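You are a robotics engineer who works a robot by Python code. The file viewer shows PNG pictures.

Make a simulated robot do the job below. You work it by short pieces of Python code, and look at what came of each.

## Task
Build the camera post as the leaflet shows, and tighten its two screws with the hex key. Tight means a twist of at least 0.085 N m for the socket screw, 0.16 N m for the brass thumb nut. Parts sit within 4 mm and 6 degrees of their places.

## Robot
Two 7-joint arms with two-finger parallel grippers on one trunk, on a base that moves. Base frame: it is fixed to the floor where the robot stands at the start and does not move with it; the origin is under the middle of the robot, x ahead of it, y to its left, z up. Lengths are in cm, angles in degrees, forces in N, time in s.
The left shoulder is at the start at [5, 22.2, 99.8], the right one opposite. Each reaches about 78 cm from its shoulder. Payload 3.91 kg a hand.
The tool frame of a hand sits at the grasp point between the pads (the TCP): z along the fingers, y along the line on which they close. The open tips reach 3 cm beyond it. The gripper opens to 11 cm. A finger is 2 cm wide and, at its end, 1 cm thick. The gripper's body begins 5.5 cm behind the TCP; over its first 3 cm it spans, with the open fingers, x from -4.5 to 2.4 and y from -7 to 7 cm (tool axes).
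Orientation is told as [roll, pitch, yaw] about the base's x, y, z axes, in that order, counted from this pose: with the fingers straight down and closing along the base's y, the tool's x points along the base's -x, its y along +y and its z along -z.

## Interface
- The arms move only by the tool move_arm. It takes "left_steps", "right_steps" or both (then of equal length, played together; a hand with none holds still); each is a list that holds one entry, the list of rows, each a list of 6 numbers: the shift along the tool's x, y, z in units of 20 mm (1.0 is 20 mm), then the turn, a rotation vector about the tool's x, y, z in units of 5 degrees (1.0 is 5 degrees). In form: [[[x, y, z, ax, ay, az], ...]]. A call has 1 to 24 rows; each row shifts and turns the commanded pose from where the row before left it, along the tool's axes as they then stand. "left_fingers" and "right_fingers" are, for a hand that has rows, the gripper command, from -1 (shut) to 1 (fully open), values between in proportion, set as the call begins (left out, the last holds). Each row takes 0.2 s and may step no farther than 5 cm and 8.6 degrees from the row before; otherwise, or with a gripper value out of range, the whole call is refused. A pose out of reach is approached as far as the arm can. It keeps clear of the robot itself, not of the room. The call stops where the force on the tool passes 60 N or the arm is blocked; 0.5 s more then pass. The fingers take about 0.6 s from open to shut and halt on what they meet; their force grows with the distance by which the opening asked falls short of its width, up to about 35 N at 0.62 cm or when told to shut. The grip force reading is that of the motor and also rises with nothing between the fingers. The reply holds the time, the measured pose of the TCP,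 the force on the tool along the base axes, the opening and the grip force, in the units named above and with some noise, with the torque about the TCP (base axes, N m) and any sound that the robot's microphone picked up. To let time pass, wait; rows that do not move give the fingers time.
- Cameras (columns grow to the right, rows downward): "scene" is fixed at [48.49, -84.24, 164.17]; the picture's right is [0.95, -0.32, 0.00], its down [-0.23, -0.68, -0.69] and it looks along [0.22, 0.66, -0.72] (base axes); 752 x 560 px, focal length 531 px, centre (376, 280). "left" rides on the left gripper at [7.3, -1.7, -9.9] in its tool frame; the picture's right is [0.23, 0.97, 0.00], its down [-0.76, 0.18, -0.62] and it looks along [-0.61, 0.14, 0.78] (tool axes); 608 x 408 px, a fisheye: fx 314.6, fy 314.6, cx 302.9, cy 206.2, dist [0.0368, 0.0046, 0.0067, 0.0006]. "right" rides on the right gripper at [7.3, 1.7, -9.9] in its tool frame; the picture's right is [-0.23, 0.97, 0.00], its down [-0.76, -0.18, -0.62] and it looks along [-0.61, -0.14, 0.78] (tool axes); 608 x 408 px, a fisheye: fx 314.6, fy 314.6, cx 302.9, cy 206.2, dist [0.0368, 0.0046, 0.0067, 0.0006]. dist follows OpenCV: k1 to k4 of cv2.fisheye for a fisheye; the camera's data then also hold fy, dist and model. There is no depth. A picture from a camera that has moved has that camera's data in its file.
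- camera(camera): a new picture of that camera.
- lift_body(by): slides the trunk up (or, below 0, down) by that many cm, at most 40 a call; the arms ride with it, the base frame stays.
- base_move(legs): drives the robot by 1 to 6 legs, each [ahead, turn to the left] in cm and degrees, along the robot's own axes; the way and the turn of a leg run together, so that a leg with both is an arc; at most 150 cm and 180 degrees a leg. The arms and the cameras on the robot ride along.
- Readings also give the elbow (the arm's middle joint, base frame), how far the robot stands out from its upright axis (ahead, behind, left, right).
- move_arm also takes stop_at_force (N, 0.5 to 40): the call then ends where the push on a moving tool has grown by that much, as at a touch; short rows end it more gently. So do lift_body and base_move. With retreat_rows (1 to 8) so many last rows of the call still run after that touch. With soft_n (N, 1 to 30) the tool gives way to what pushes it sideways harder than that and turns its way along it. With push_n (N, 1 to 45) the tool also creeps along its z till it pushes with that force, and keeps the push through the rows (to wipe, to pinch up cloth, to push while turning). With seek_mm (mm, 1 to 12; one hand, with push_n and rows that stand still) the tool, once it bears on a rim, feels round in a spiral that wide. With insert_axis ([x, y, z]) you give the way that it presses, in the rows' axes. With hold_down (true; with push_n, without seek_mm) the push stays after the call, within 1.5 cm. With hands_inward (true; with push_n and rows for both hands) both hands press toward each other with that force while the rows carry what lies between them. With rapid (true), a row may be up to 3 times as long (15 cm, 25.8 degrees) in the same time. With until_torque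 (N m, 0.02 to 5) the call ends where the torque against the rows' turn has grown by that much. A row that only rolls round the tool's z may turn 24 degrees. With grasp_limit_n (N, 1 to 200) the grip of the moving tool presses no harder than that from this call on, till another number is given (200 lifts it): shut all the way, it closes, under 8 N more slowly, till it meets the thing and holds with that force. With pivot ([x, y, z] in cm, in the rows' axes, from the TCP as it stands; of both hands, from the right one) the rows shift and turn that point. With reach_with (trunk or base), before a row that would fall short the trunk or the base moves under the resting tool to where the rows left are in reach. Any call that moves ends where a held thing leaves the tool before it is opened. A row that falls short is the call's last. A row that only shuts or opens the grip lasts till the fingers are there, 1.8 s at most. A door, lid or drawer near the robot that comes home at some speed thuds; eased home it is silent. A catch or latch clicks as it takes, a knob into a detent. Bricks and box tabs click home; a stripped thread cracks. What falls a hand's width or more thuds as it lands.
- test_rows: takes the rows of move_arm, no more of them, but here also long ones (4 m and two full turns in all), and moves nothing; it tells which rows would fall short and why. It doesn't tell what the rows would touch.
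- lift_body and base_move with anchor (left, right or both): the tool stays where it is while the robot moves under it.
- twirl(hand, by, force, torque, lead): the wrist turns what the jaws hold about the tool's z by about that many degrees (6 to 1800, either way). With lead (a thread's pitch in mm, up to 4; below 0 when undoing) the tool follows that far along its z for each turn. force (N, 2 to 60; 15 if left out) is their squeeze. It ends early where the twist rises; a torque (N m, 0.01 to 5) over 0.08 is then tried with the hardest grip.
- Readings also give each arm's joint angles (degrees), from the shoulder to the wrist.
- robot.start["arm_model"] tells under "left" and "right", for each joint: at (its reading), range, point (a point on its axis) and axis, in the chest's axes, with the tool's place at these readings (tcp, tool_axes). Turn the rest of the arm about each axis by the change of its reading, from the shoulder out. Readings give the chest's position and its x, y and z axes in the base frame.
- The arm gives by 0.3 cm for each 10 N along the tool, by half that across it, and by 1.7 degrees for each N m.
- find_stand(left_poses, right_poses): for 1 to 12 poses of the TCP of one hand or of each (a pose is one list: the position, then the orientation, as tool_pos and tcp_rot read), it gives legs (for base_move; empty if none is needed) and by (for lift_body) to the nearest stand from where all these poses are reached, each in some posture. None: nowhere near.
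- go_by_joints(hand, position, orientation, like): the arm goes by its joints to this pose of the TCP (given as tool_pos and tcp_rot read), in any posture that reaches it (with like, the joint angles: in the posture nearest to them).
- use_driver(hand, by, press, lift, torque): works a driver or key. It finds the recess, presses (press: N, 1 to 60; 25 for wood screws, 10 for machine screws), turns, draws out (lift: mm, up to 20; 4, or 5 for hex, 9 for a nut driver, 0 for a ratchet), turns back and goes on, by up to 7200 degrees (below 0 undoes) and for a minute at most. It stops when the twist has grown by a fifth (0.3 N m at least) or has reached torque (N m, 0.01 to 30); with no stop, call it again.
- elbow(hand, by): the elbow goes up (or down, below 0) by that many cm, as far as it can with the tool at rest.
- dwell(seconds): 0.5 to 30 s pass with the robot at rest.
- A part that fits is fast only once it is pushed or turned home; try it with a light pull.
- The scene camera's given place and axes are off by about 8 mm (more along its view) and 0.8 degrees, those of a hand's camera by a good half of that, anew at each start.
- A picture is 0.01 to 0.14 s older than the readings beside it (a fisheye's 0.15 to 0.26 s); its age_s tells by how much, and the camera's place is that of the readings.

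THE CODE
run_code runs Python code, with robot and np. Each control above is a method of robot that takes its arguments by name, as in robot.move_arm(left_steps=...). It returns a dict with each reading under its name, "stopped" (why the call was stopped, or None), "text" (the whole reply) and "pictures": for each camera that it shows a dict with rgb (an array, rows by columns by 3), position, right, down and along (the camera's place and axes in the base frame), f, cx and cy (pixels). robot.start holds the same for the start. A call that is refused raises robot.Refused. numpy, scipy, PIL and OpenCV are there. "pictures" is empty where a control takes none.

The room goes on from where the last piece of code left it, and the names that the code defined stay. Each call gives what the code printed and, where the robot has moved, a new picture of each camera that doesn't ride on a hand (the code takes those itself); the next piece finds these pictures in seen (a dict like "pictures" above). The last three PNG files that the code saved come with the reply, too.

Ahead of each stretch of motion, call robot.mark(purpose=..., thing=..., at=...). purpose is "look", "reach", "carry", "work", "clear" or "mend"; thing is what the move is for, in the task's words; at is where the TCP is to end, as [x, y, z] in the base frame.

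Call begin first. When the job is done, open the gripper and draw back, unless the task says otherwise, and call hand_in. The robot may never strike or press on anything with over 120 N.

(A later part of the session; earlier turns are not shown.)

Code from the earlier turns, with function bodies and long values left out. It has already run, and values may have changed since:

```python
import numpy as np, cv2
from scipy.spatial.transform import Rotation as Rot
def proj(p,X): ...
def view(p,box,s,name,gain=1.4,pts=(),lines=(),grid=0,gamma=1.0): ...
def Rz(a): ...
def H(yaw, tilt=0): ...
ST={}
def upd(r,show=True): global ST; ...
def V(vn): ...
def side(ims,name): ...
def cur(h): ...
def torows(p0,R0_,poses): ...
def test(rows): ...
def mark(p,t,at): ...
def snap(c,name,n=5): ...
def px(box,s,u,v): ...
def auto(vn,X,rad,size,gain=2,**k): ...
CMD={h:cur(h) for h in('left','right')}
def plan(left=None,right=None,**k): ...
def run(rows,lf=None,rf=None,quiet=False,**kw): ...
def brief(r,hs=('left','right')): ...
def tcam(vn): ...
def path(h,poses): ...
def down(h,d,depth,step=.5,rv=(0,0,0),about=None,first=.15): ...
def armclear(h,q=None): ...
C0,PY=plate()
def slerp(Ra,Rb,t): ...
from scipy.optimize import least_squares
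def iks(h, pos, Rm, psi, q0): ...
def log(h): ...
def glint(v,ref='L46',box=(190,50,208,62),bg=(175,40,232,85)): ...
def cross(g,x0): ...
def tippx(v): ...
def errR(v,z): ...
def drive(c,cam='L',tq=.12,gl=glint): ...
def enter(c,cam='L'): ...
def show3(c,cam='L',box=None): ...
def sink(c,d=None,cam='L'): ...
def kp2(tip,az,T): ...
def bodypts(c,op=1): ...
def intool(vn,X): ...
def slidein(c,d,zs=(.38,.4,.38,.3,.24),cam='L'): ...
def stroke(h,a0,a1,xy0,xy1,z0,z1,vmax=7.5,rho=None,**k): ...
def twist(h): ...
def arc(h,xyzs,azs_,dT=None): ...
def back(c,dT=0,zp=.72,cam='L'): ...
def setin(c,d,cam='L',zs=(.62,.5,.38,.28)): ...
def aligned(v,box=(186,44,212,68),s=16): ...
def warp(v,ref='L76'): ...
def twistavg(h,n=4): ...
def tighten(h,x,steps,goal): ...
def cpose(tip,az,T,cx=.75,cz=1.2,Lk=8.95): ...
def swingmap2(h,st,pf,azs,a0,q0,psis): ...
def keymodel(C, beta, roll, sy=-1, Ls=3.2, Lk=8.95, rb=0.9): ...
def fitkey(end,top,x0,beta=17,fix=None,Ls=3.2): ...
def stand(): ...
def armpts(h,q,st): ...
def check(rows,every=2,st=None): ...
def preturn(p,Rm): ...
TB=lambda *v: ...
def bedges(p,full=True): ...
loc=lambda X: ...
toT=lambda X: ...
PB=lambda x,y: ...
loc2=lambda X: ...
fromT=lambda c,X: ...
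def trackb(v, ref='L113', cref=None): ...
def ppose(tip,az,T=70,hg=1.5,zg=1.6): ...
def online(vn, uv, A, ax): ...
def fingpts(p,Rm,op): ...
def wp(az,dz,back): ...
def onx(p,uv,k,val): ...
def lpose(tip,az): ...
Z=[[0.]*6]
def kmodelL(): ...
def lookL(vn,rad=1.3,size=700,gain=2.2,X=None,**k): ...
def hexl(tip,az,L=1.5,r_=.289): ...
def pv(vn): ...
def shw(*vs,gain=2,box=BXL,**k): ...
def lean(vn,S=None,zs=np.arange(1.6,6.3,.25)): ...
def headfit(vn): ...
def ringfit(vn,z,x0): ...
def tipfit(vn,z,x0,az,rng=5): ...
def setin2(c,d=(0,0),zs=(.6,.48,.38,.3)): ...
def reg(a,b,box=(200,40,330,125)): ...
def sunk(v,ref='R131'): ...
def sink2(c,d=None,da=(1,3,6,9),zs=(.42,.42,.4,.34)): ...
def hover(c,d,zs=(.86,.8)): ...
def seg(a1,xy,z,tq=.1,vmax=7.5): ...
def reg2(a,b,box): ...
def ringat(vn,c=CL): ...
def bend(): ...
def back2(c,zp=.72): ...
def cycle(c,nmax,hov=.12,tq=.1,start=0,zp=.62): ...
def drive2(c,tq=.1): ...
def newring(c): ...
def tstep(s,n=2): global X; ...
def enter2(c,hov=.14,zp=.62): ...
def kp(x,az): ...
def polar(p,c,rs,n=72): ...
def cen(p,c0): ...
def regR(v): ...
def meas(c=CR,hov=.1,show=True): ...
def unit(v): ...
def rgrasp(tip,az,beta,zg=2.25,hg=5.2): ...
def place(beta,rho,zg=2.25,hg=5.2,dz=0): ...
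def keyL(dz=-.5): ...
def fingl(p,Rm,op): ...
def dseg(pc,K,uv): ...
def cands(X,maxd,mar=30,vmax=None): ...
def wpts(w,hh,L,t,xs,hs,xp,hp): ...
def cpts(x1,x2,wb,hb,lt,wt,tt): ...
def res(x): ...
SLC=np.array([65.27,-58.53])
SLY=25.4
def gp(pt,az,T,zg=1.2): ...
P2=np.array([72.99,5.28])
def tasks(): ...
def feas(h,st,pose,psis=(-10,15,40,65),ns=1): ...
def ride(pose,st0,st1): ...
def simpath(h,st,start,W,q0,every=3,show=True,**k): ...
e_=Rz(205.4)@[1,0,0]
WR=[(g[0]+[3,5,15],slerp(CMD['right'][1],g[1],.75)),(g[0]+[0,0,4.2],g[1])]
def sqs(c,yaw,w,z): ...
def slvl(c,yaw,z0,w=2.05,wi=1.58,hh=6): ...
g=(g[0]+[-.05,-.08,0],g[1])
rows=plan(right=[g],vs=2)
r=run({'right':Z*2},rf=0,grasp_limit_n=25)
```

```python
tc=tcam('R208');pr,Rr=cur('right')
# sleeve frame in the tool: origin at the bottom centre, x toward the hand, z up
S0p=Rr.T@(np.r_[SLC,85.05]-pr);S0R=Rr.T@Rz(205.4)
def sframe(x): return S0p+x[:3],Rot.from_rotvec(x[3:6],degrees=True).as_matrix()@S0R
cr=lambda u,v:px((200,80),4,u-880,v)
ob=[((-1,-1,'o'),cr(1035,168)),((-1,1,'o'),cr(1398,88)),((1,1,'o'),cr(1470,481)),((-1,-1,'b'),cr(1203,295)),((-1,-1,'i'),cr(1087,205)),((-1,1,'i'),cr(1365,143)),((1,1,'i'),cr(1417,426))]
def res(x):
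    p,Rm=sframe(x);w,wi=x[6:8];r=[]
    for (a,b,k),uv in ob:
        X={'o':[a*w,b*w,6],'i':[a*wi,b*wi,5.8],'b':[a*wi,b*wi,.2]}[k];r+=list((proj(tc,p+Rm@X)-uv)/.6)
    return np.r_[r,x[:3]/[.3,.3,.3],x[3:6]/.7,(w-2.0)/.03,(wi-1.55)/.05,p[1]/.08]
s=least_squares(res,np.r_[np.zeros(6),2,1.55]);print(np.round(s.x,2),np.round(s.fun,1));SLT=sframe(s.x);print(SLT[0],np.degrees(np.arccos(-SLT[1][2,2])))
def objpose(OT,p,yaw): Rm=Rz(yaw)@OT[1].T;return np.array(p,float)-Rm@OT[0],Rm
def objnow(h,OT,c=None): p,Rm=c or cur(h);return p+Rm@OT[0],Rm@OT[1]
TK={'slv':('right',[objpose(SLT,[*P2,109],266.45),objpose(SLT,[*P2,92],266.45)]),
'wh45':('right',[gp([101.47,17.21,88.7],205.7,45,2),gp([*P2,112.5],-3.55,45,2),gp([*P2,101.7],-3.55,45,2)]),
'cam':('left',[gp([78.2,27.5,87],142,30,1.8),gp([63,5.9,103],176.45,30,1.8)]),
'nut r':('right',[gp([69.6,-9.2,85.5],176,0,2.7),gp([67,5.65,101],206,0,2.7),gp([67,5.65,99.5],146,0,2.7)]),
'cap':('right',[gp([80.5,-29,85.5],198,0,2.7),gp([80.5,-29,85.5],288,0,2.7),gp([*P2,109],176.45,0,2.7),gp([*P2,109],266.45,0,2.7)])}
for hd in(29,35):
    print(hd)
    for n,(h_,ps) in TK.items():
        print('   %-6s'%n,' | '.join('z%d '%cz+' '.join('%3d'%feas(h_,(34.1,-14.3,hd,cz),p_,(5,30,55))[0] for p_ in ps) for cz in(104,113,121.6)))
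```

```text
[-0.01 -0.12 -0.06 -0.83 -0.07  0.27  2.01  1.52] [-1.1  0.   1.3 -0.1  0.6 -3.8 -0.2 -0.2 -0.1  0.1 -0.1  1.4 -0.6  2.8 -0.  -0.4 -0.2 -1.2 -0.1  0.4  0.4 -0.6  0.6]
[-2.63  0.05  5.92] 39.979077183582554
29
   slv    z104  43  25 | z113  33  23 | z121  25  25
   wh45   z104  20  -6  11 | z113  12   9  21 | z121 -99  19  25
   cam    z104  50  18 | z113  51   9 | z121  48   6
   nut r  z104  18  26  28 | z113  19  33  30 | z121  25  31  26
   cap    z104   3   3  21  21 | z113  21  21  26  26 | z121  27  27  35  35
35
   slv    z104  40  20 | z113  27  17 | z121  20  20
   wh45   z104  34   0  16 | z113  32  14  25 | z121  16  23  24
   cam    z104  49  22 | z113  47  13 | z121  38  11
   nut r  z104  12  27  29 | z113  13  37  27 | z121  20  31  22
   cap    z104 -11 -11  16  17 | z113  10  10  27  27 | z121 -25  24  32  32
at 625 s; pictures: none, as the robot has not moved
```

```python
st0=stand();st1=(st0[0],st0[1],33,st0[3])
tR=ride(objpose(SLT,[*P2,111.8],266.45),st1,st0);tL=ride((np.array([60,27,116.]),H(142,-32)),st1,st0)
pr,Rr=CMD['right']
rows=plan(right=[(pr+[0,0,5],Rr),(pr+[4,8,18],slerp(Rr,tR[1],.4)),tR],left=[(CMD['left'][0]+[5,10,-1],slerp(CMD['left'][1],tL[1],.3)),tL]);check(rows,3);r=test(rows)
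if 'every row is in reach' in r['text']:
    mark('carry','orange sleeve',objpose(SLT,[*P2,92],266.45)[0]);r=run(rows)
```

```text
0 l [ 67. -31. 132.] elb [ 69.   7. 139.] post 20 e0.0 | r [ 64. -59.  94.] elb [ 26. -66. 120.] post 52 e0.0 arms 21
3 l [ 72. -23. 131.] elb [ 71.  17. 133.] post 17 e0.0 | r [ 65. -56. 104.] elb [ 26. -66. 121.] post 52 e0.0 arms 29
6 l [ 77. -15. 127.] elb [ 69.  23. 128.] post 17 e0.0 | r [ 69. -48. 112.] elb [ 33. -67. 119.] post 48 e0.0 arms 28
9 l [ 81. -10. 119.] elb [ 67.  25. 125.] post 15 e0.0 | r [ 72. -38. 117.] elb [ 42. -65. 124.] post 39 e0.0 arms 23
11 l [ 82.  -8. 116.] elb [ 67.  26. 124.] post 12 e0.0 | r [ 73. -33. 118.] elb [ 46. -63. 126.] post 34 e0.0 arms 21
{'left': array([ 97.,  63., -79., 106., -68.,  77., -26.]), 'right': array([100.,  47., -78., 120., -89.,  65.,  23.])}
{'left': 12, 'right': 12} every row is in reach
t 628.4 stopped: None
  left [82.57, -8.05, 116.09] [0.2, 32.0, 91.7] F [-0.3, -0.7, -0.2] T [0.01, -0.02, 0.02] op 2.65 gf 0.0 
    q [121.0, 63.1, -108.6, 106.6, -58.2, 67.2, -31.3] elb [66.21, 26.04, 129.14]
  right [72.67, -32.55, 118.06] [-1.3, 40.0, -144.5] F [0.1, 0.4, -1.0] T [-0.03, 0.01, 0.01] op 3.95 gf 20.7 
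    q [112.1, 47.4, -93.1, 120.1, -84.4, 56.1, 23.4] elb [45.08, -62.57, 129.95]
  err left [ 0.16 -0.11  0.09] [-0.    0.17 -0.01]
  err right [0.14 0.32 0.03] [ 0.32  0.2  -0.29]
at 628 s; pictures: scene
```

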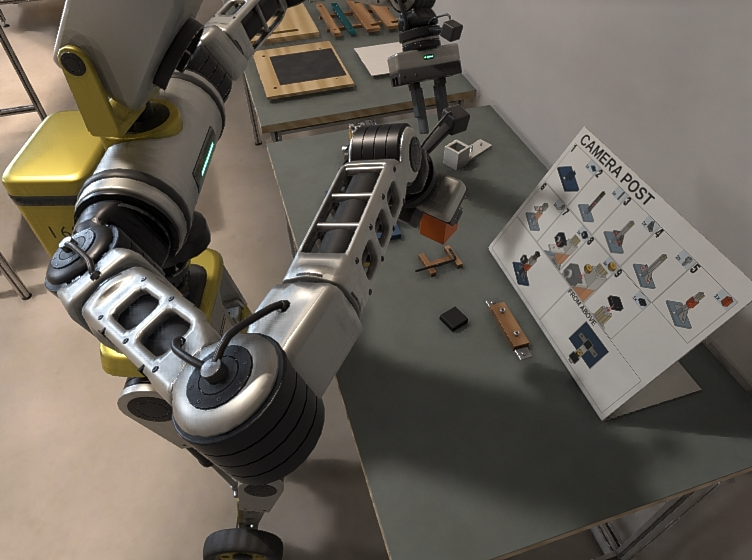

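```python
r=upd(robot.base_move(legs=[[0,50.6]]),False);brief(r,['left','right']);print(r['robot x, y, heading'],r['chest position'])
for k in CMD:CMD[k]=cur(k)
snap('R','R209',6);snap('L','L135',4)
sp,sR=objnow('right',SLT);print(sp,np.degrees(np.arctan2(sR[1,0],sR[0,0])),sR[:,2])
def fr(p,Rm,w,z): return [[p+Rm@[a*w,b*w,z] for a,b in((1,1),(1,-1),(-1,-1),(-1,1),(1,1))]]
PT_=np.r_[P2,107.8]
side([view(V('R209'),(220,80,400,260),5,None,1.5,lines=fr(sp,sR,2.01,6)+fr(sp,sR,1.53,.2)+fr(PT_,Rz(PY),1.5,0),grid=20),view(V('R209'),(220,80,400,260),5,None,1.5,grid=20)],'a.png')
```

```text
t 631.3 stopped: None
  left [60.11, 27.1, 116.08] [0.0, 32.1, 142.4] F [0.0, -1.3, 0.9] T [-0.01, 0.02, 0.02] op 2.65 gf 0.1 
    q [120.9, 63.0, -108.4, 106.6, -58.2, 67.3, -31.2] elb [23.45, 35.97, 129.51]
  right [72.83, 3.77, 117.95] [-1.3, 40.1, -93.7] F [-0.4, -0.1, -0.8] T [0.01, 0.01, 0.01] op 3.95 gf 21.1 
    q [111.9, 47.4, -92.9, 119.8, -83.9, 56.1, 22.4] elb [78.51, -36.71, 129.54]
[34.16, -14.17, 33.1] [34.15, -14.3, 121.86]
[ 72.86   5.57 111.73] -93.43560747633902 [ 0.01 -0.    1.  ]
at 631 s; pictures: scene, a.png
```

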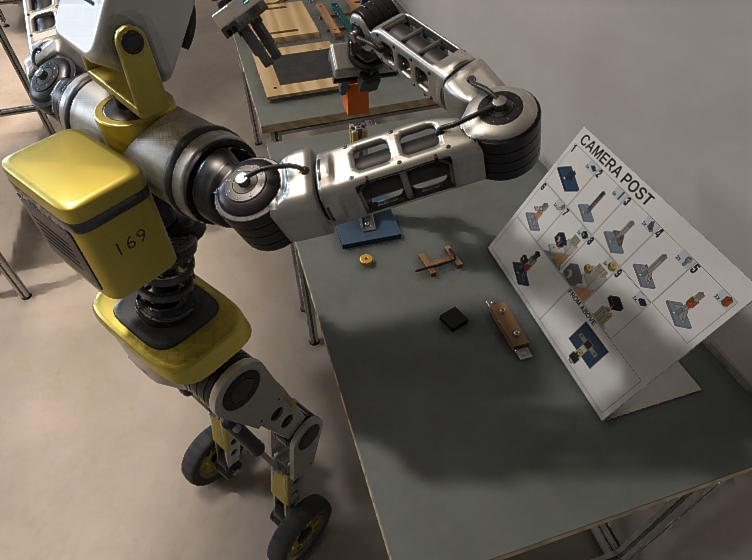

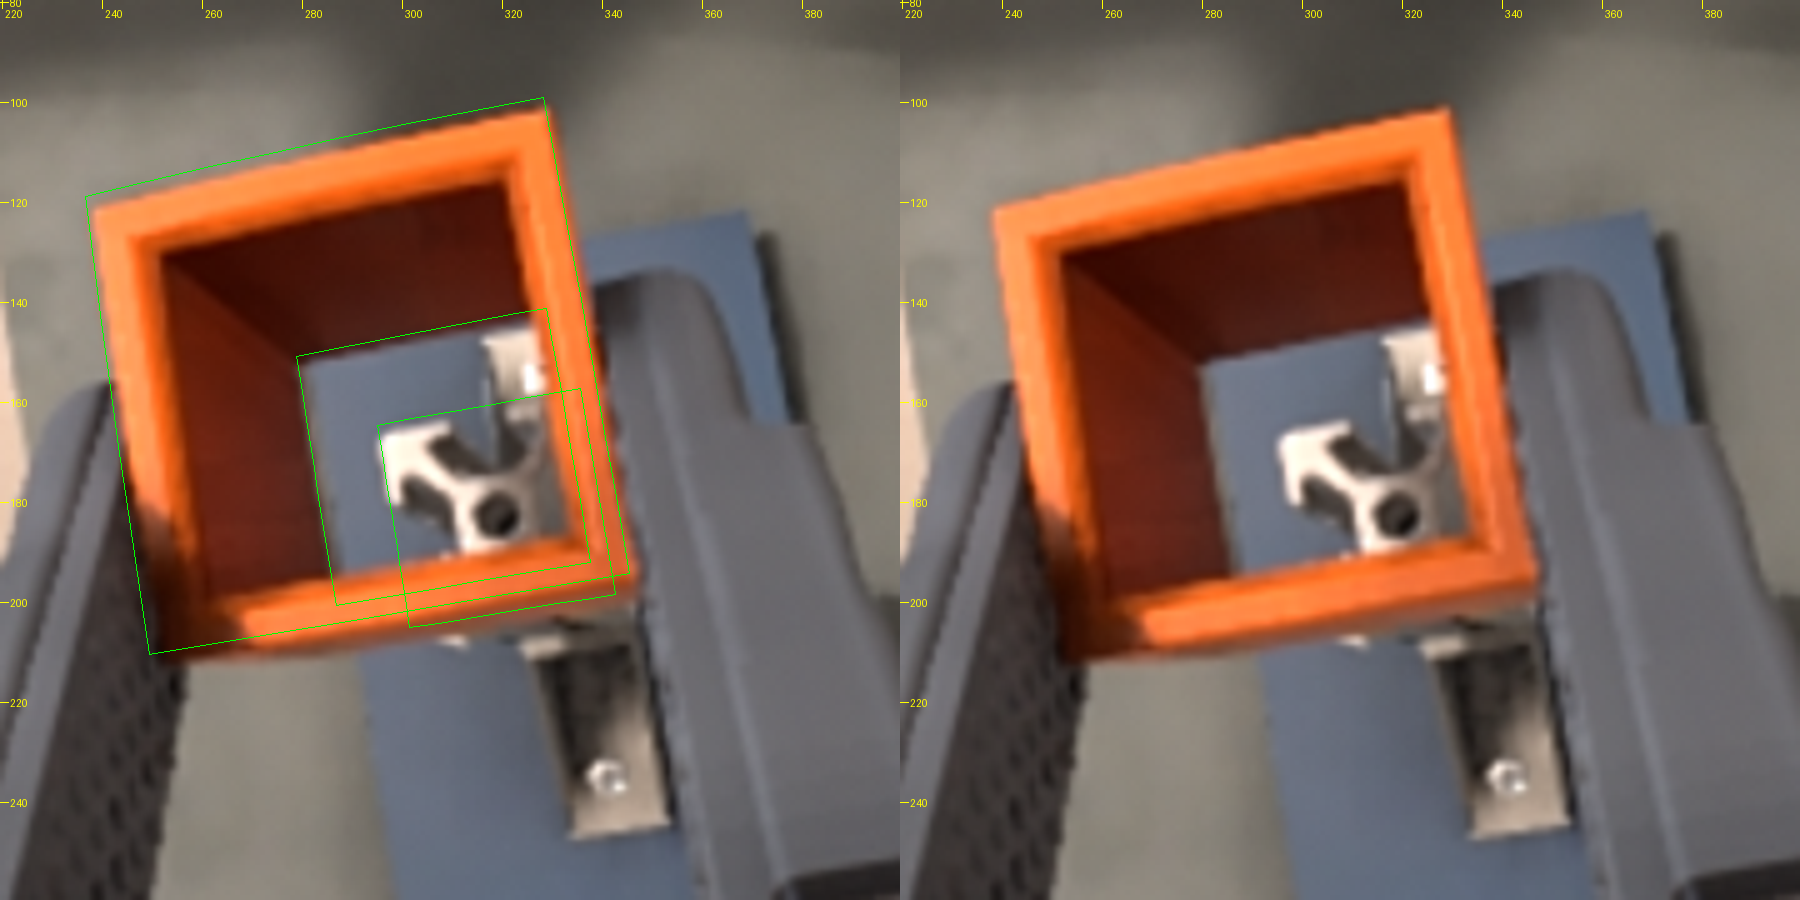

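```python
def objmove(h,OT,p,yaw):
    # new command = old command moved by the step from the measured to the wanted object pose
    g=objpose(OT,p,yaw);c=cur(h);return CMD[h][0]+g[0]-c[0],g[1]@c[1].T@CMD[h][1]
w=objmove('right',SLT,[*P2,108.3],266.45)
rows=plan(right=[(w[0]+[0,0,1.2],w[1]),w],vs=1.6);rows['right']+=Z*2;r=run(rows)
snap('R','R210',8);snap('S','S210',6)
sp,sR=objnow('right',SLT);print(sp)
def bore(vn,OT,c,wi=1.53,lines=True):
    tc=tcam(vn);return view(tc,(255,125,355,225),8,None,1.5,grid=10,lines=fr(OT[0],OT[1],wi,.2)+[[intool(vn,X) for X in fr(c,Rz(PY),1.5,0)[0]]] if lines else [])
side([bore('R210',SLT,PT_),bore('R210',SLT,PT_,lines=False)],'a.png');auto('S210',PT_,5,700,gain=1.5).save('b.png')
```

```text
t 632.4 stopped: None
  right [72.88, 3.46, 114.58] [-0.6, 39.8, -93.3] F [-0.1, -0.3, 0.1] T [-0.03, -0.03, 0.02] op 3.95 gf 20.9 
    q [108.4, 48.5, -95.4, 122.7, -90.2, 53.2, 24.5] elb [78.93, -36.95, 128.36]
  err right [-0.03 -0.03  0.05] [-0.18 -0.15  0.06]
[ 72.97   5.23 108.35]
at 632 s; pictures: scene, a.png, b.png
```

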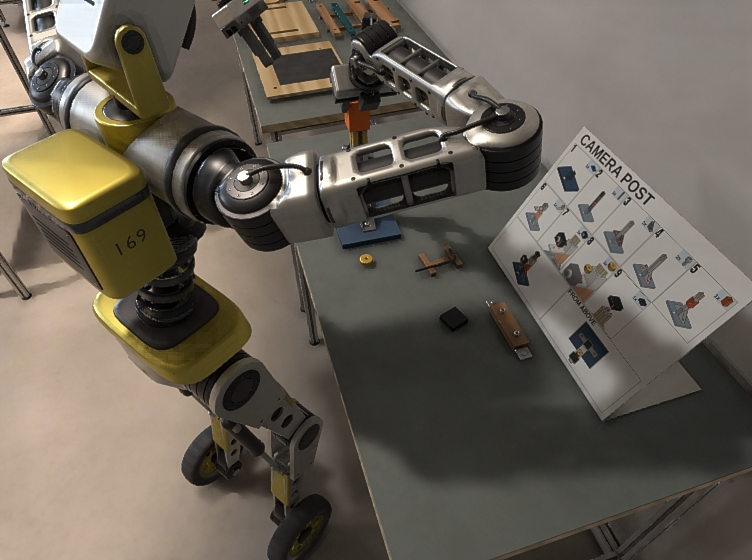

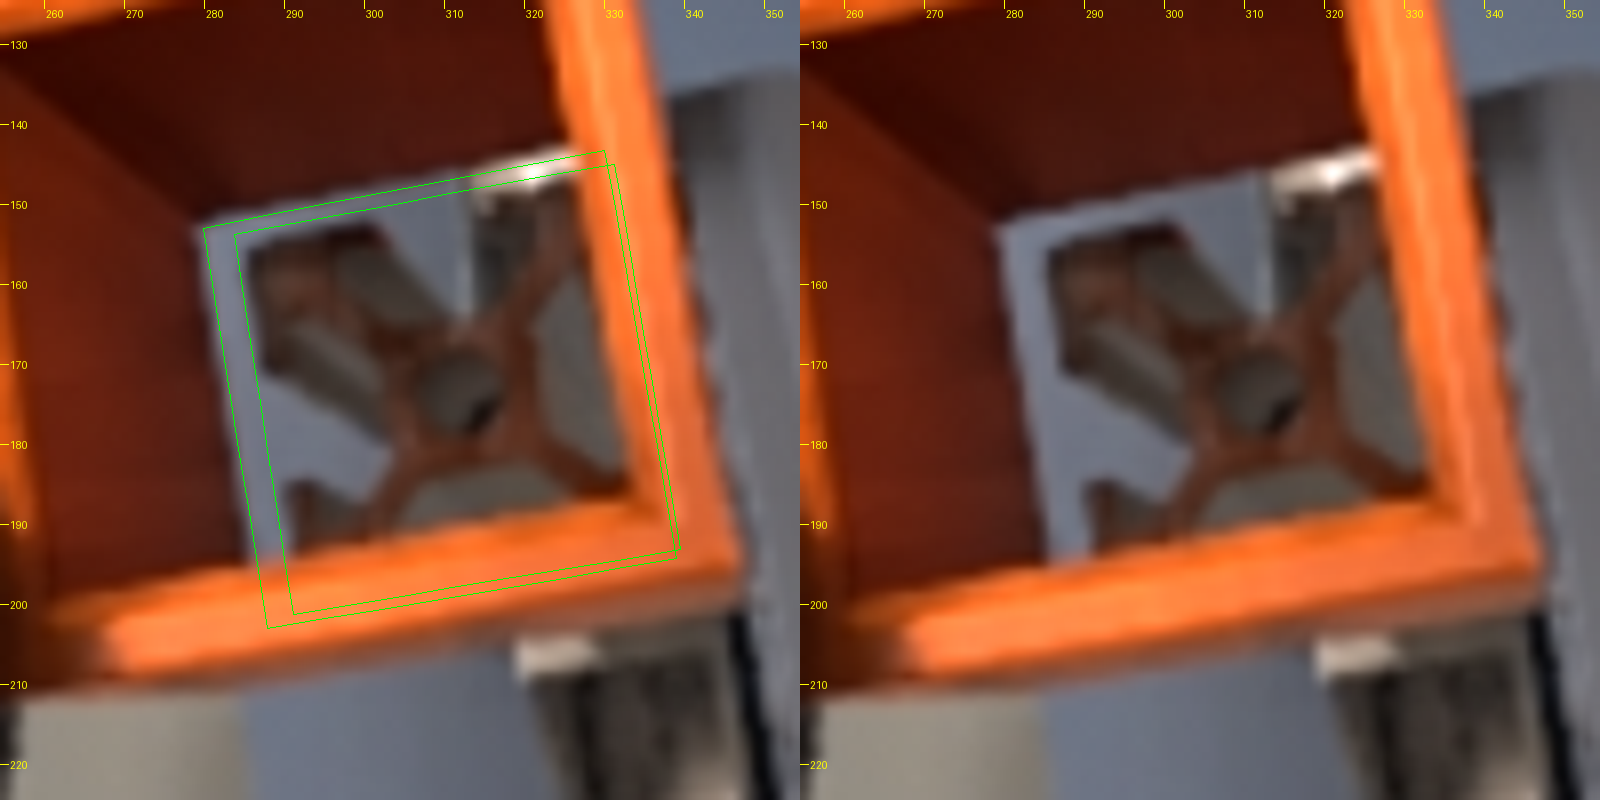

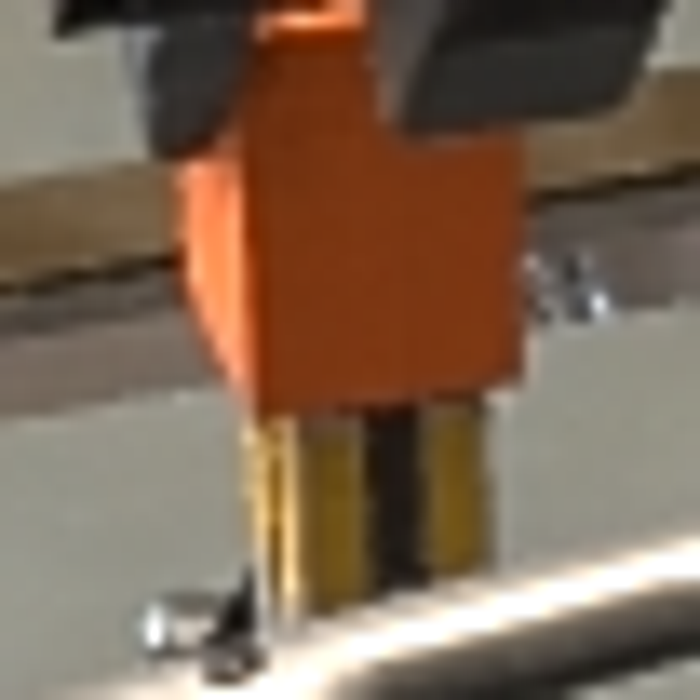

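```python
rows=down('right',[.06,.02,0],3.0,step=.4,first=.25);rows['right']+=Z*2
r=run(rows,stop_at_force=5);sp,sR=objnow('right',SLT);print(sp,r.get('right_mean force'))
snap('R','R211',6);side([bore('R211',SLT,PT_),bore('R211',SLT,PT_,lines=False)],'a.png')
```

```text
t 633.7 stopped: stopped in row 4 (right hand): the force on the tool changed by as much as was asked; the commanded pose now lies on the row's line, as far along as the tool got
  right [73.03, 3.4, 114.06] [-0.2, 40.0, -92.8] F [0.4, -1.6, -1.1] T [-0.05, -0.09, 0.02] op 3.95 gf 20.8 
    q [107.7, 48.5, -95.7, 123.0, -91.7, 52.8, 25.0] elb [78.81, -36.84, 128.2]
  err right [0. 0. 0.] [0. 0. 0.]
[ 73.15   5.19 107.84] None
at 634 s; pictures: scene, a.png
```

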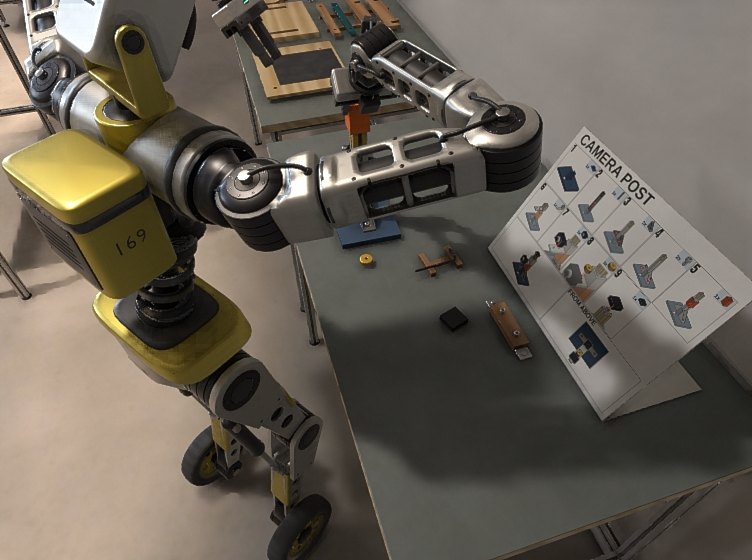

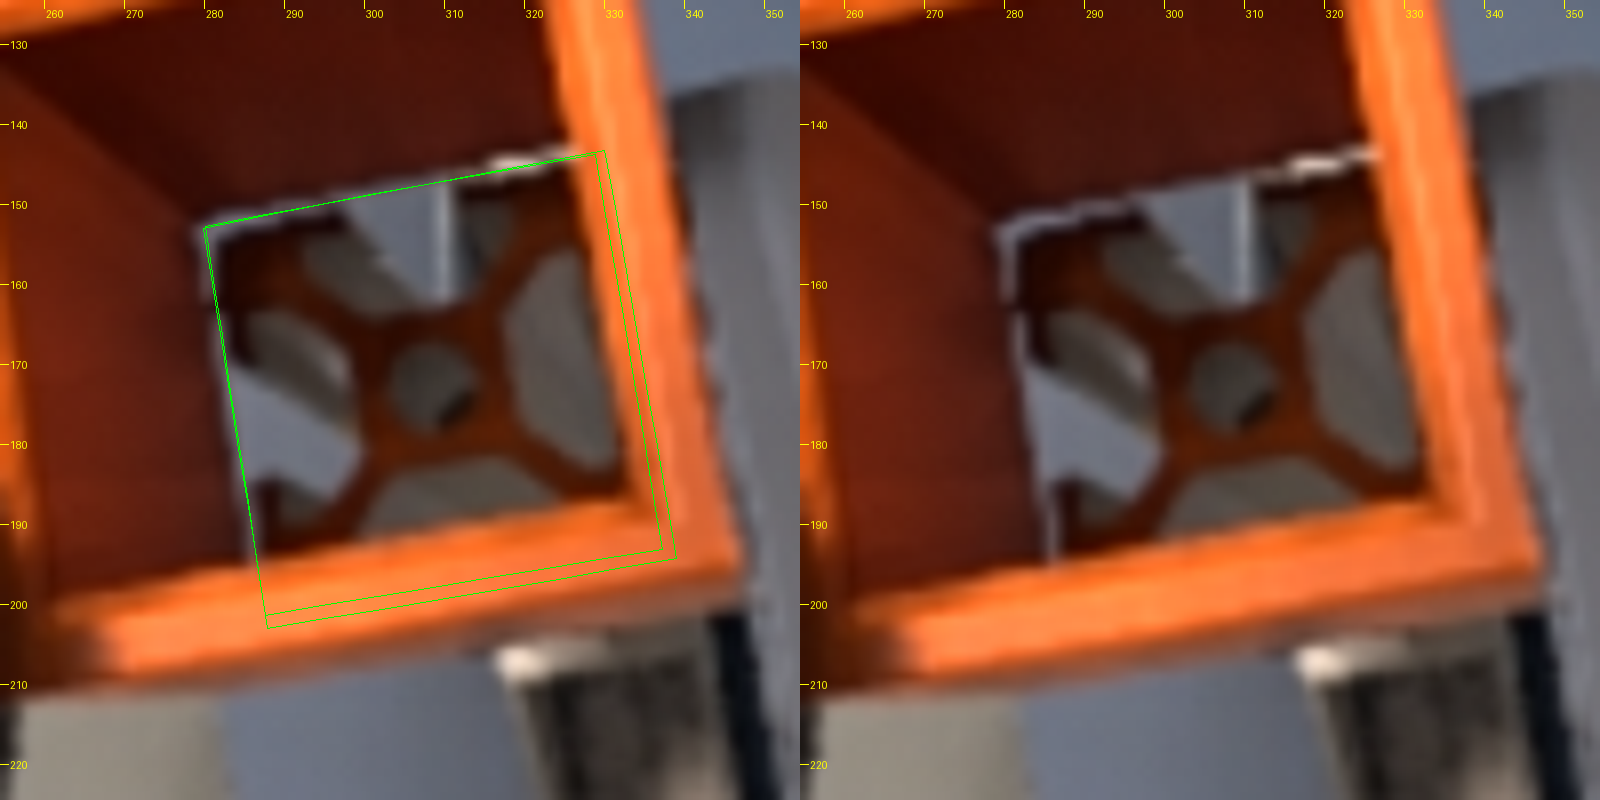

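```python
rows=down('right',[.06,-.08,0],3.0,step=.3,first=.05);rows['right']+=Z*2
r=run(rows,stop_at_force=7,soft_n=2);sp,sR=objnow('right',SLT);print(sp,sR[:,2],r.get('right_mean force'))
snap('R','R212',6);side([bore('R212',SLT,PT_),bore('R212',SLT,PT_,lines=False)],'a.png')
```

```text
t 636.4 stopped: None
  right [72.99, 3.53, 111.07] [-0.5, 40.0, -93.2] F [1.3, -0.7, -0.6] T [-0.09, -0.12, -0.01] op 3.95 gf 20.8 
    q [104.0, 48.8, -97.7, 124.1, -97.3, 50.2, 26.9] elb [78.95, -36.69, 126.81]
  err right [0. 0. 0.] [0. 0. 0.]
[ 73.09   5.32 104.85] [-0. -0.  1.] [1.45, -0.44, 0.4]
at 636 s; pictures: scene, a.png
```

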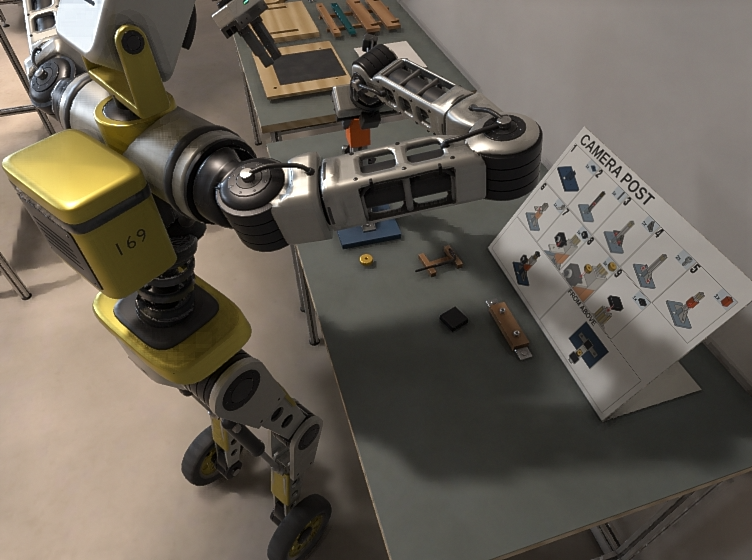

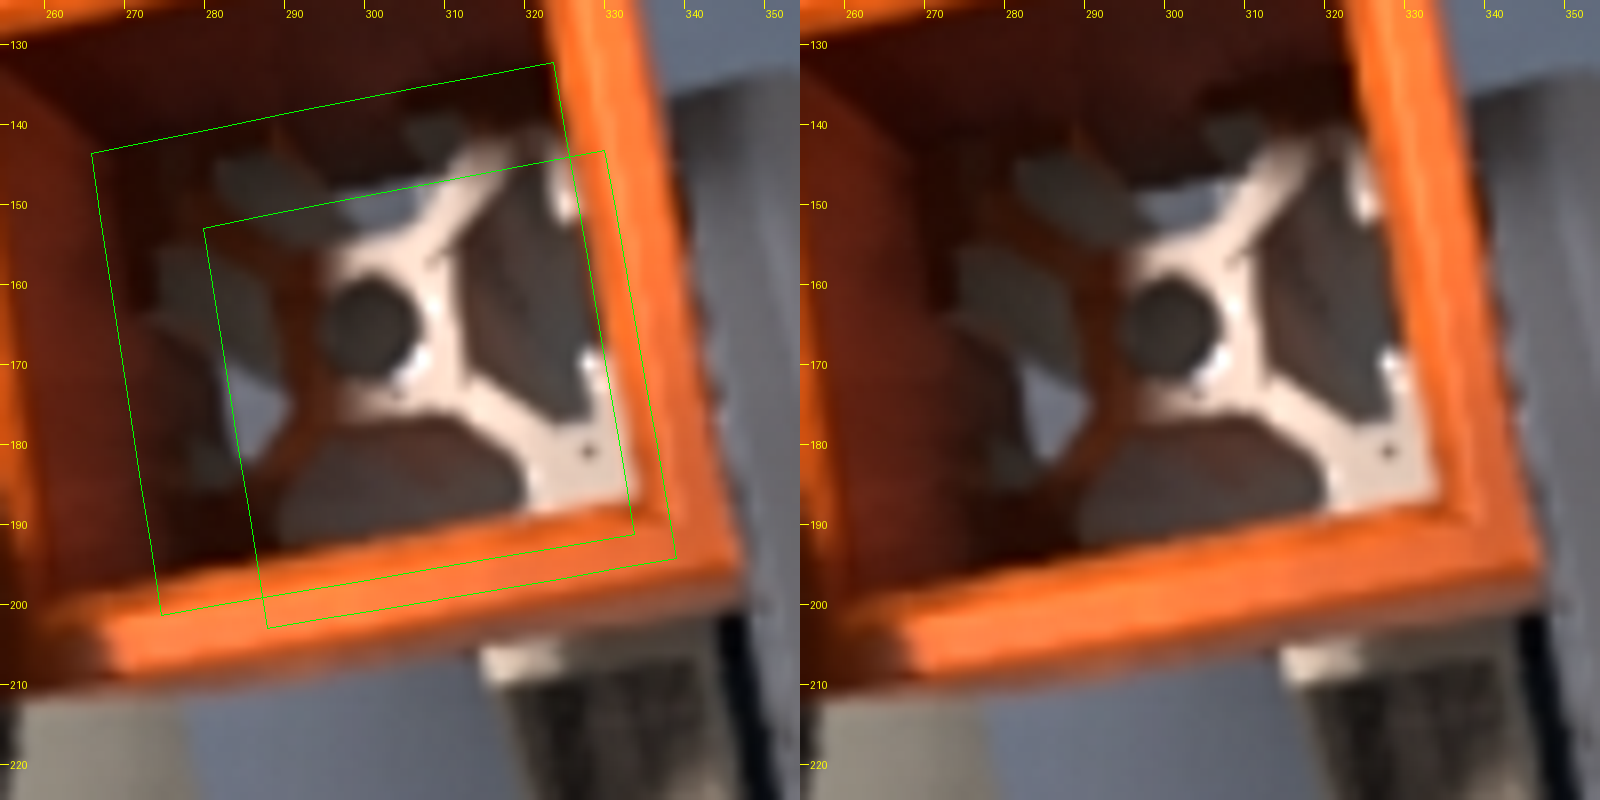

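```python
rows=down('right',[.06,0,0],11.6,step=.5,first=.3);test(rows)
r=run(rows,stop_at_force=8,soft_n=2.5);sp,sR=objnow('right',SLT);print(sp,sR[:,2])
if not r['stopped']:
    rows=down('right',[0,0,0],2.0,step=.3,first=.3);r=run(rows,stop_at_force=5,soft_n=2.5);sp,sR=objnow('right',SLT);print(sp,sR[:,2])
snap('R','R213',4);snap('S','S213',6);snap('L','L136',4)
side([view(V('R213'),(100,0,508,408),2,None,1.3),auto('S213',np.r_[P2,98],14,816,gain=1.5)],'a.png')
```

```text
{'right': 24} every row is in reach
t 641.6 stopped: None
  right [72.99, 3.49, 99.35] [-0.3, 39.9, -93.1] F [2.8, -1.7, -0.2] T [-0.06, -0.14, -0.03] op 3.95 gf 21.2 
    q [87.0, 47.6, -103.5, 122.4, -121.2, 41.8, 33.2] elb [79.66, -35.92, 120.37]
  err right [0. 0. 0.] [0. 0. 0.]
[73.11  5.27 93.12] [-0.01  0.    1.  ]
t 642.9 stopped: stopped in row 4 (right hand): the force on the tool changed by as much as was asked; the commanded pose now lies on the row's line, as far along as the tool got
  right [73.05, 3.37, 98.7] [-0.4, 40.1, -93.3] F [2.1, 0.1, 1.1] T [-0.02, -0.11, -0.03] op 3.95 gf 20.9 
    q [85.8, 47.6, -103.6, 121.9, -122.1, 41.3, 33.1] elb [79.77, -35.88, 119.63]
  err right [0. 0. 0.] [0. 0. 0.]
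[73.16  5.17 92.48] [-0.01 -0.    1.  ]
at 643 s; pictures: scene, a.png
```

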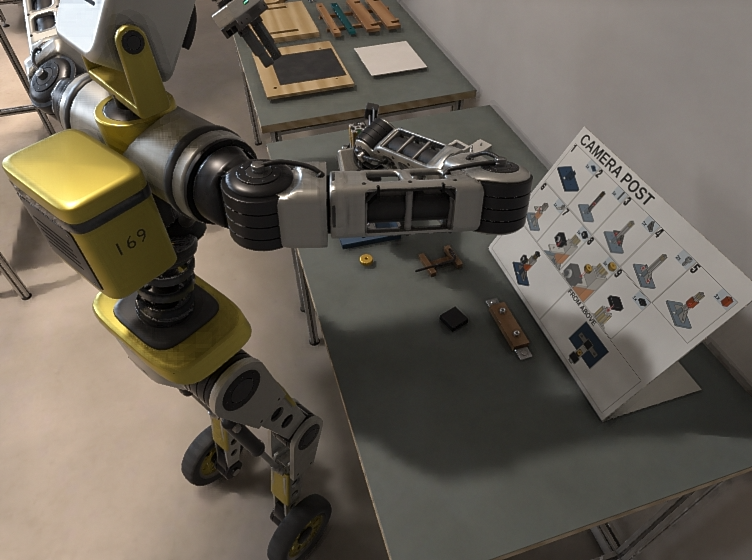

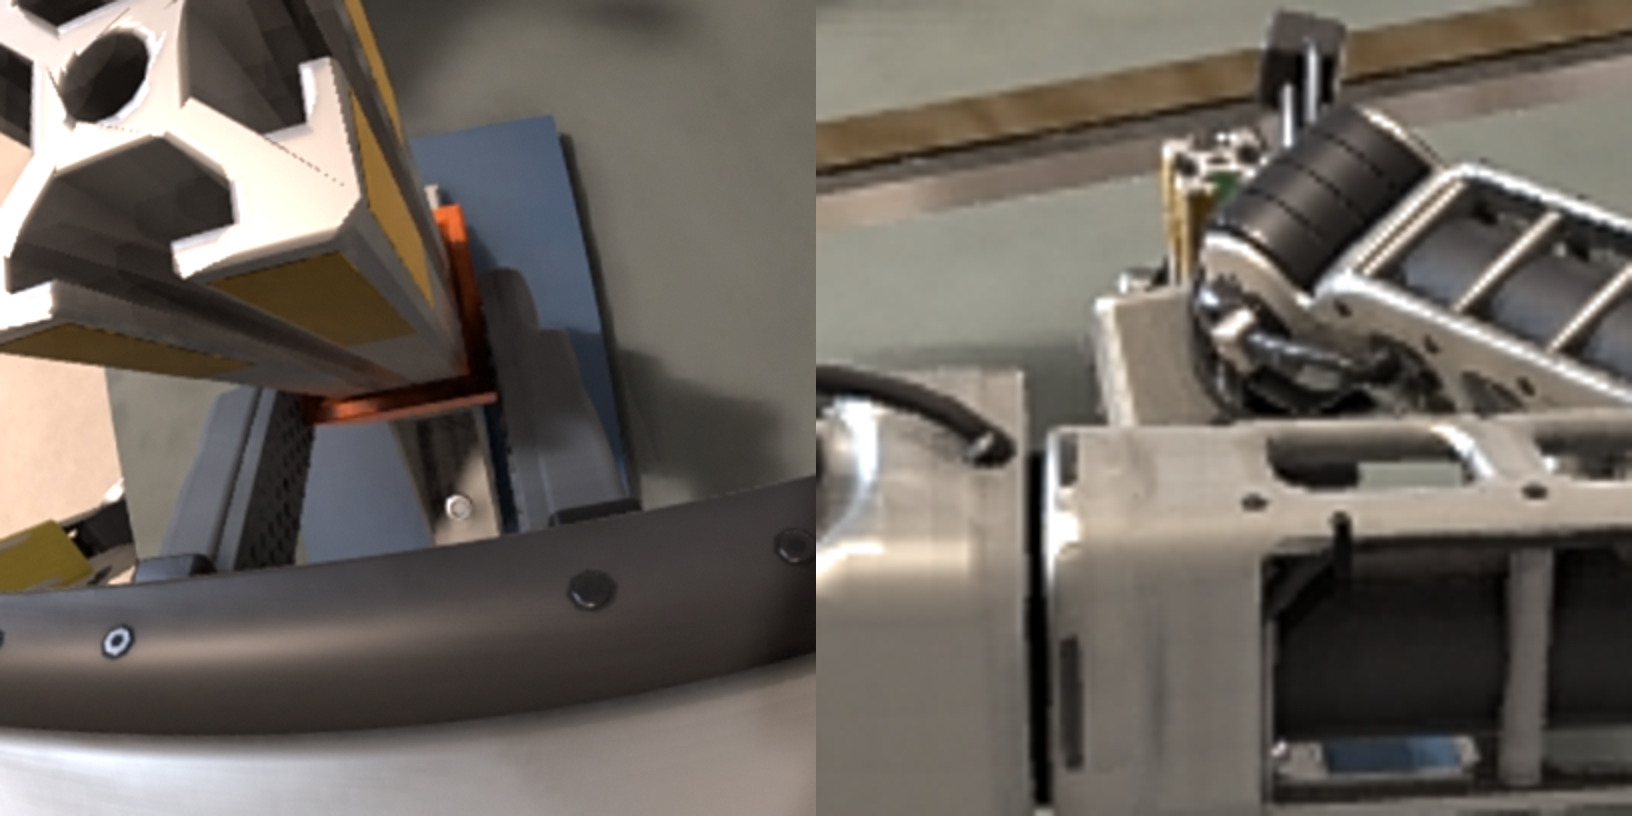

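```python
WC=np.array([101.47,17.21,85.05]);WY=25.7
gW=gp(WC+[0,0,3.7]+.5*Rz(205.7)@[1,0,0],205.7,45,2)
pr,Rr=CMD['right'];e_=Rz(266.45)@[1,0,0]
W1=[(pr+3*e_+[0,0,1],Rr),(pr+7*e_+[1.5,0,4],Rr),(np.array([82,-4,107.5]),H(252,-42)),(np.array([89,1,109.5]),H(235,-44))]
rows=plan(right=W1);rows['right']=Z*2+rows['right'];check(rows,2);r=test(rows)
if 'every row is in reach' in r['text']:
    mark('clear','orange sleeve',W1[-1][0]);r=run(rows,rf=6.4);print(armclear('right'))
    snap('S','S214',8);snap('R','R214',4)
    side([auto('S214',np.r_[P2,96],12,800,gain=1.5,lines=slvl(P2,PY,92.05,2.0,1.55)[:1]+sqs(P2,PY,2.0,92.05)),view(V('R214'),(0,0,608,408),1.6,None,1.3)],'a.png')
```

```text
0 r [73.  3. 99.] elb [ 78. -37. 113.] post -3 e0.0 arms 22
2 r [73.  1. 99.] elb [ 77. -39. 112.] post -1 e0.0 arms 24
4 r [ 74.  -4. 103.] elb [ 76. -45. 115.] post 4 e0.0 arms 29
6 r [ 80.  -4. 107.] elb [ 76. -45. 118.] post 7 e0.0 arms 31
8 r [ 86.  -2. 109.] elb [ 78. -42. 119.] post 8 e0.0 arms 30
10 r [ 89.   1. 110.] elb [ 79. -38. 121.] post 7 e0.0 arms 28
{'right': array([  85.,   53.,  -82.,  109., -118.,   60.,   41.])}
{'right': 11} every row is in reach
t 645.8 stopped: None
  right [88.8, 1.24, 109.48] [0.0, 44.0, -124.9] F [0.5, -0.9, -1.0] T [0.02, -0.02, -0.01] op 6.35 gf 0.0 
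    q [99.8, 52.4, -98.9, 109.3, -114.2, 52.3, 45.1] elb [78.9, -38.35, 124.64]
  err right [-0.2   0.24 -0.02] [ 0.  -0.   0.1]
[42.9 22.9 16.5]
at 646 s; pictures: scene, a.png
```

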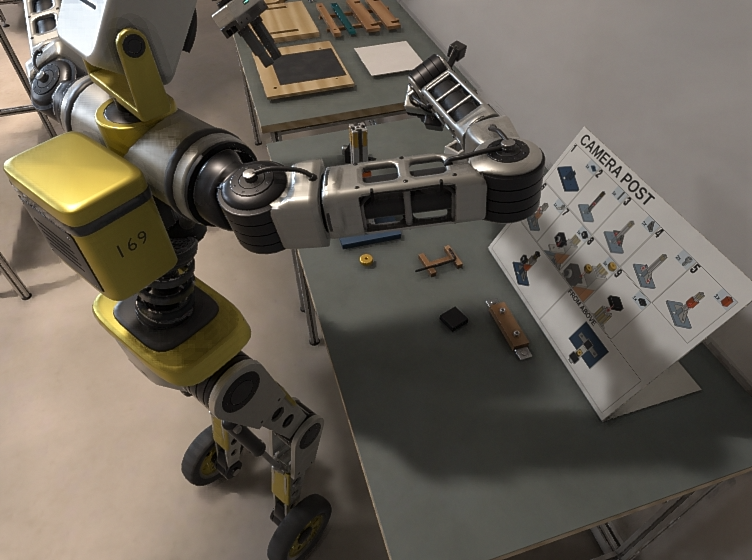

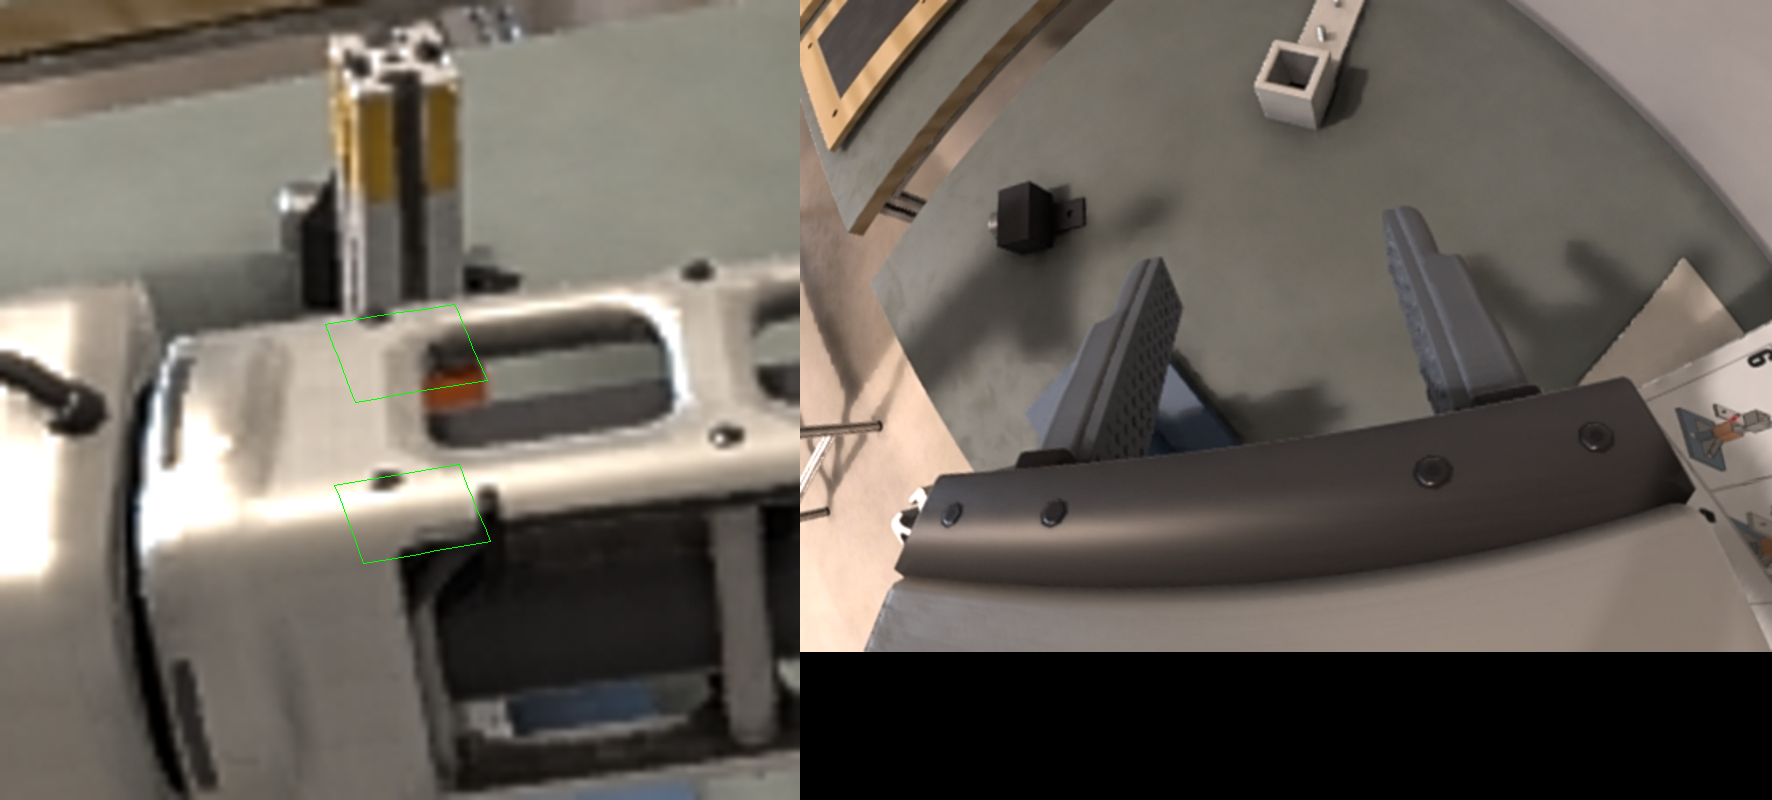

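```python
mark('reach','white arm',gW[0])
r=upd(robot.lift_body(by=-7.5),False);print(r['chest position'])
for k in CMD:CMD[k]=cur(k)
W2=[(np.array([96,10,99.5]),H(215,-45)),(gW[0]+[0,0,4.2],gW[1])]
rows=plan(right=W2);rows['right']+=Z;check(rows,2);r=test({'right':rows['right']+torows(*W2[-1],[gW])})
for psi in(0,20,40,60):
    st=stand();Q=Rz(-st[2]);q,e,el,m,j=iks('right',Q@(gW[0]-[st[0],st[1],st[3]]),Q@gW[1],psi,np.array(ST['right_joint angles']));print(psi,np.round(q),round(e,2),armclear('right',q))
if 'every row is in reach' in r['text']:
    r=run(rows,rf=6.6);print(armclear('right'));snap('R','R215',6);snap('S','S215',6)
    def whl(p,Rm): return fr(p,Rm,2.15,4.9)+fr(p,Rm,1.55,4.9)+fr(p,Rm,1.55,0)+[[p+Rm@v for v in([2.15,2.15,.55],[12.34,2.15,.55],[12.34,-2.15,.55],[2.15,-2.15,.55])],[p+Rm@[6,0,.55],p+Rm@[6,0,2.3]],[p+Rm@[10,0,.55],p+Rm@[10,0,1.34]]]
    side([view(V('R215'),(180,0,440,260),3.4,None,1.2,lines=whl(WC,Rz(WY)),grid=20),view(V('R215'),(180,0,440,260),3.4,None,1.2,grid=20)],'a.png')
    auto('S215',np.r_[P2,96],12,800,gain=1.5,lines=slvl(P2,PY,92.05,2.0,1.55)[:1]+sqs(P2,PY,2.0,92.05)).save('b.png')
```

```text
[34.08, -14.33, 114.48]
0 r [ 90.   3. 102.] elb [ 80. -36. 114.] post 5 e0.0 arms 27
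2 r [ 95.   8. 100.] elb [ 80. -29. 115.] post 7 e0.0 arms 26
4 r [98. 13. 98.] elb [ 79. -21. 115.] post 6 e0.0 arms 25
6 r [100.  16.  94.] elb [ 76. -15. 113.] post 4 e0.0 arms 24
7 r [100.  16.  94.] elb [ 76. -15. 113.] post 4 e0.0 arms 24
{'right': array([  88.,    7., -103.,   45., -122.,   51.,   62.])}
{'right': 9} every row is in reach
0 [  79.    6.  -93.   41. -133.   50.   60.] 0.0 [20.7 11.1 15.6]
20 [  86.    4. -112.   41. -118.   45.   66.] 0.0 [20.3 10.9 15.6]
40 [  92.    1. -131.   41. -102.   38.   70.] 0.0 [19.6 10.4 15.6]
60 [  96.   -5. -150.   41.  -83.   31.   70.] 0.0 [18.6  9.6 15.6]
t 649.0 stopped: None
  right [99.75, 16.29, 93.97] [0.0, 44.5, -154.2] F [0.6, -1.4, 0.0] T [0.03, -0.01, 0.0] op 6.57 gf 0.1 
    q [86.9, 7.3, -99.3, 45.1, -123.7, 52.9, 60.8] elb [76.5, -15.75, 112.22]
  err right [ 0.   -0.09 -0.39] [-0.22  0.45  0.1 ]
[21.5 11.4 15.5]
at 649 s; pictures: scene, a.png, b.png
```

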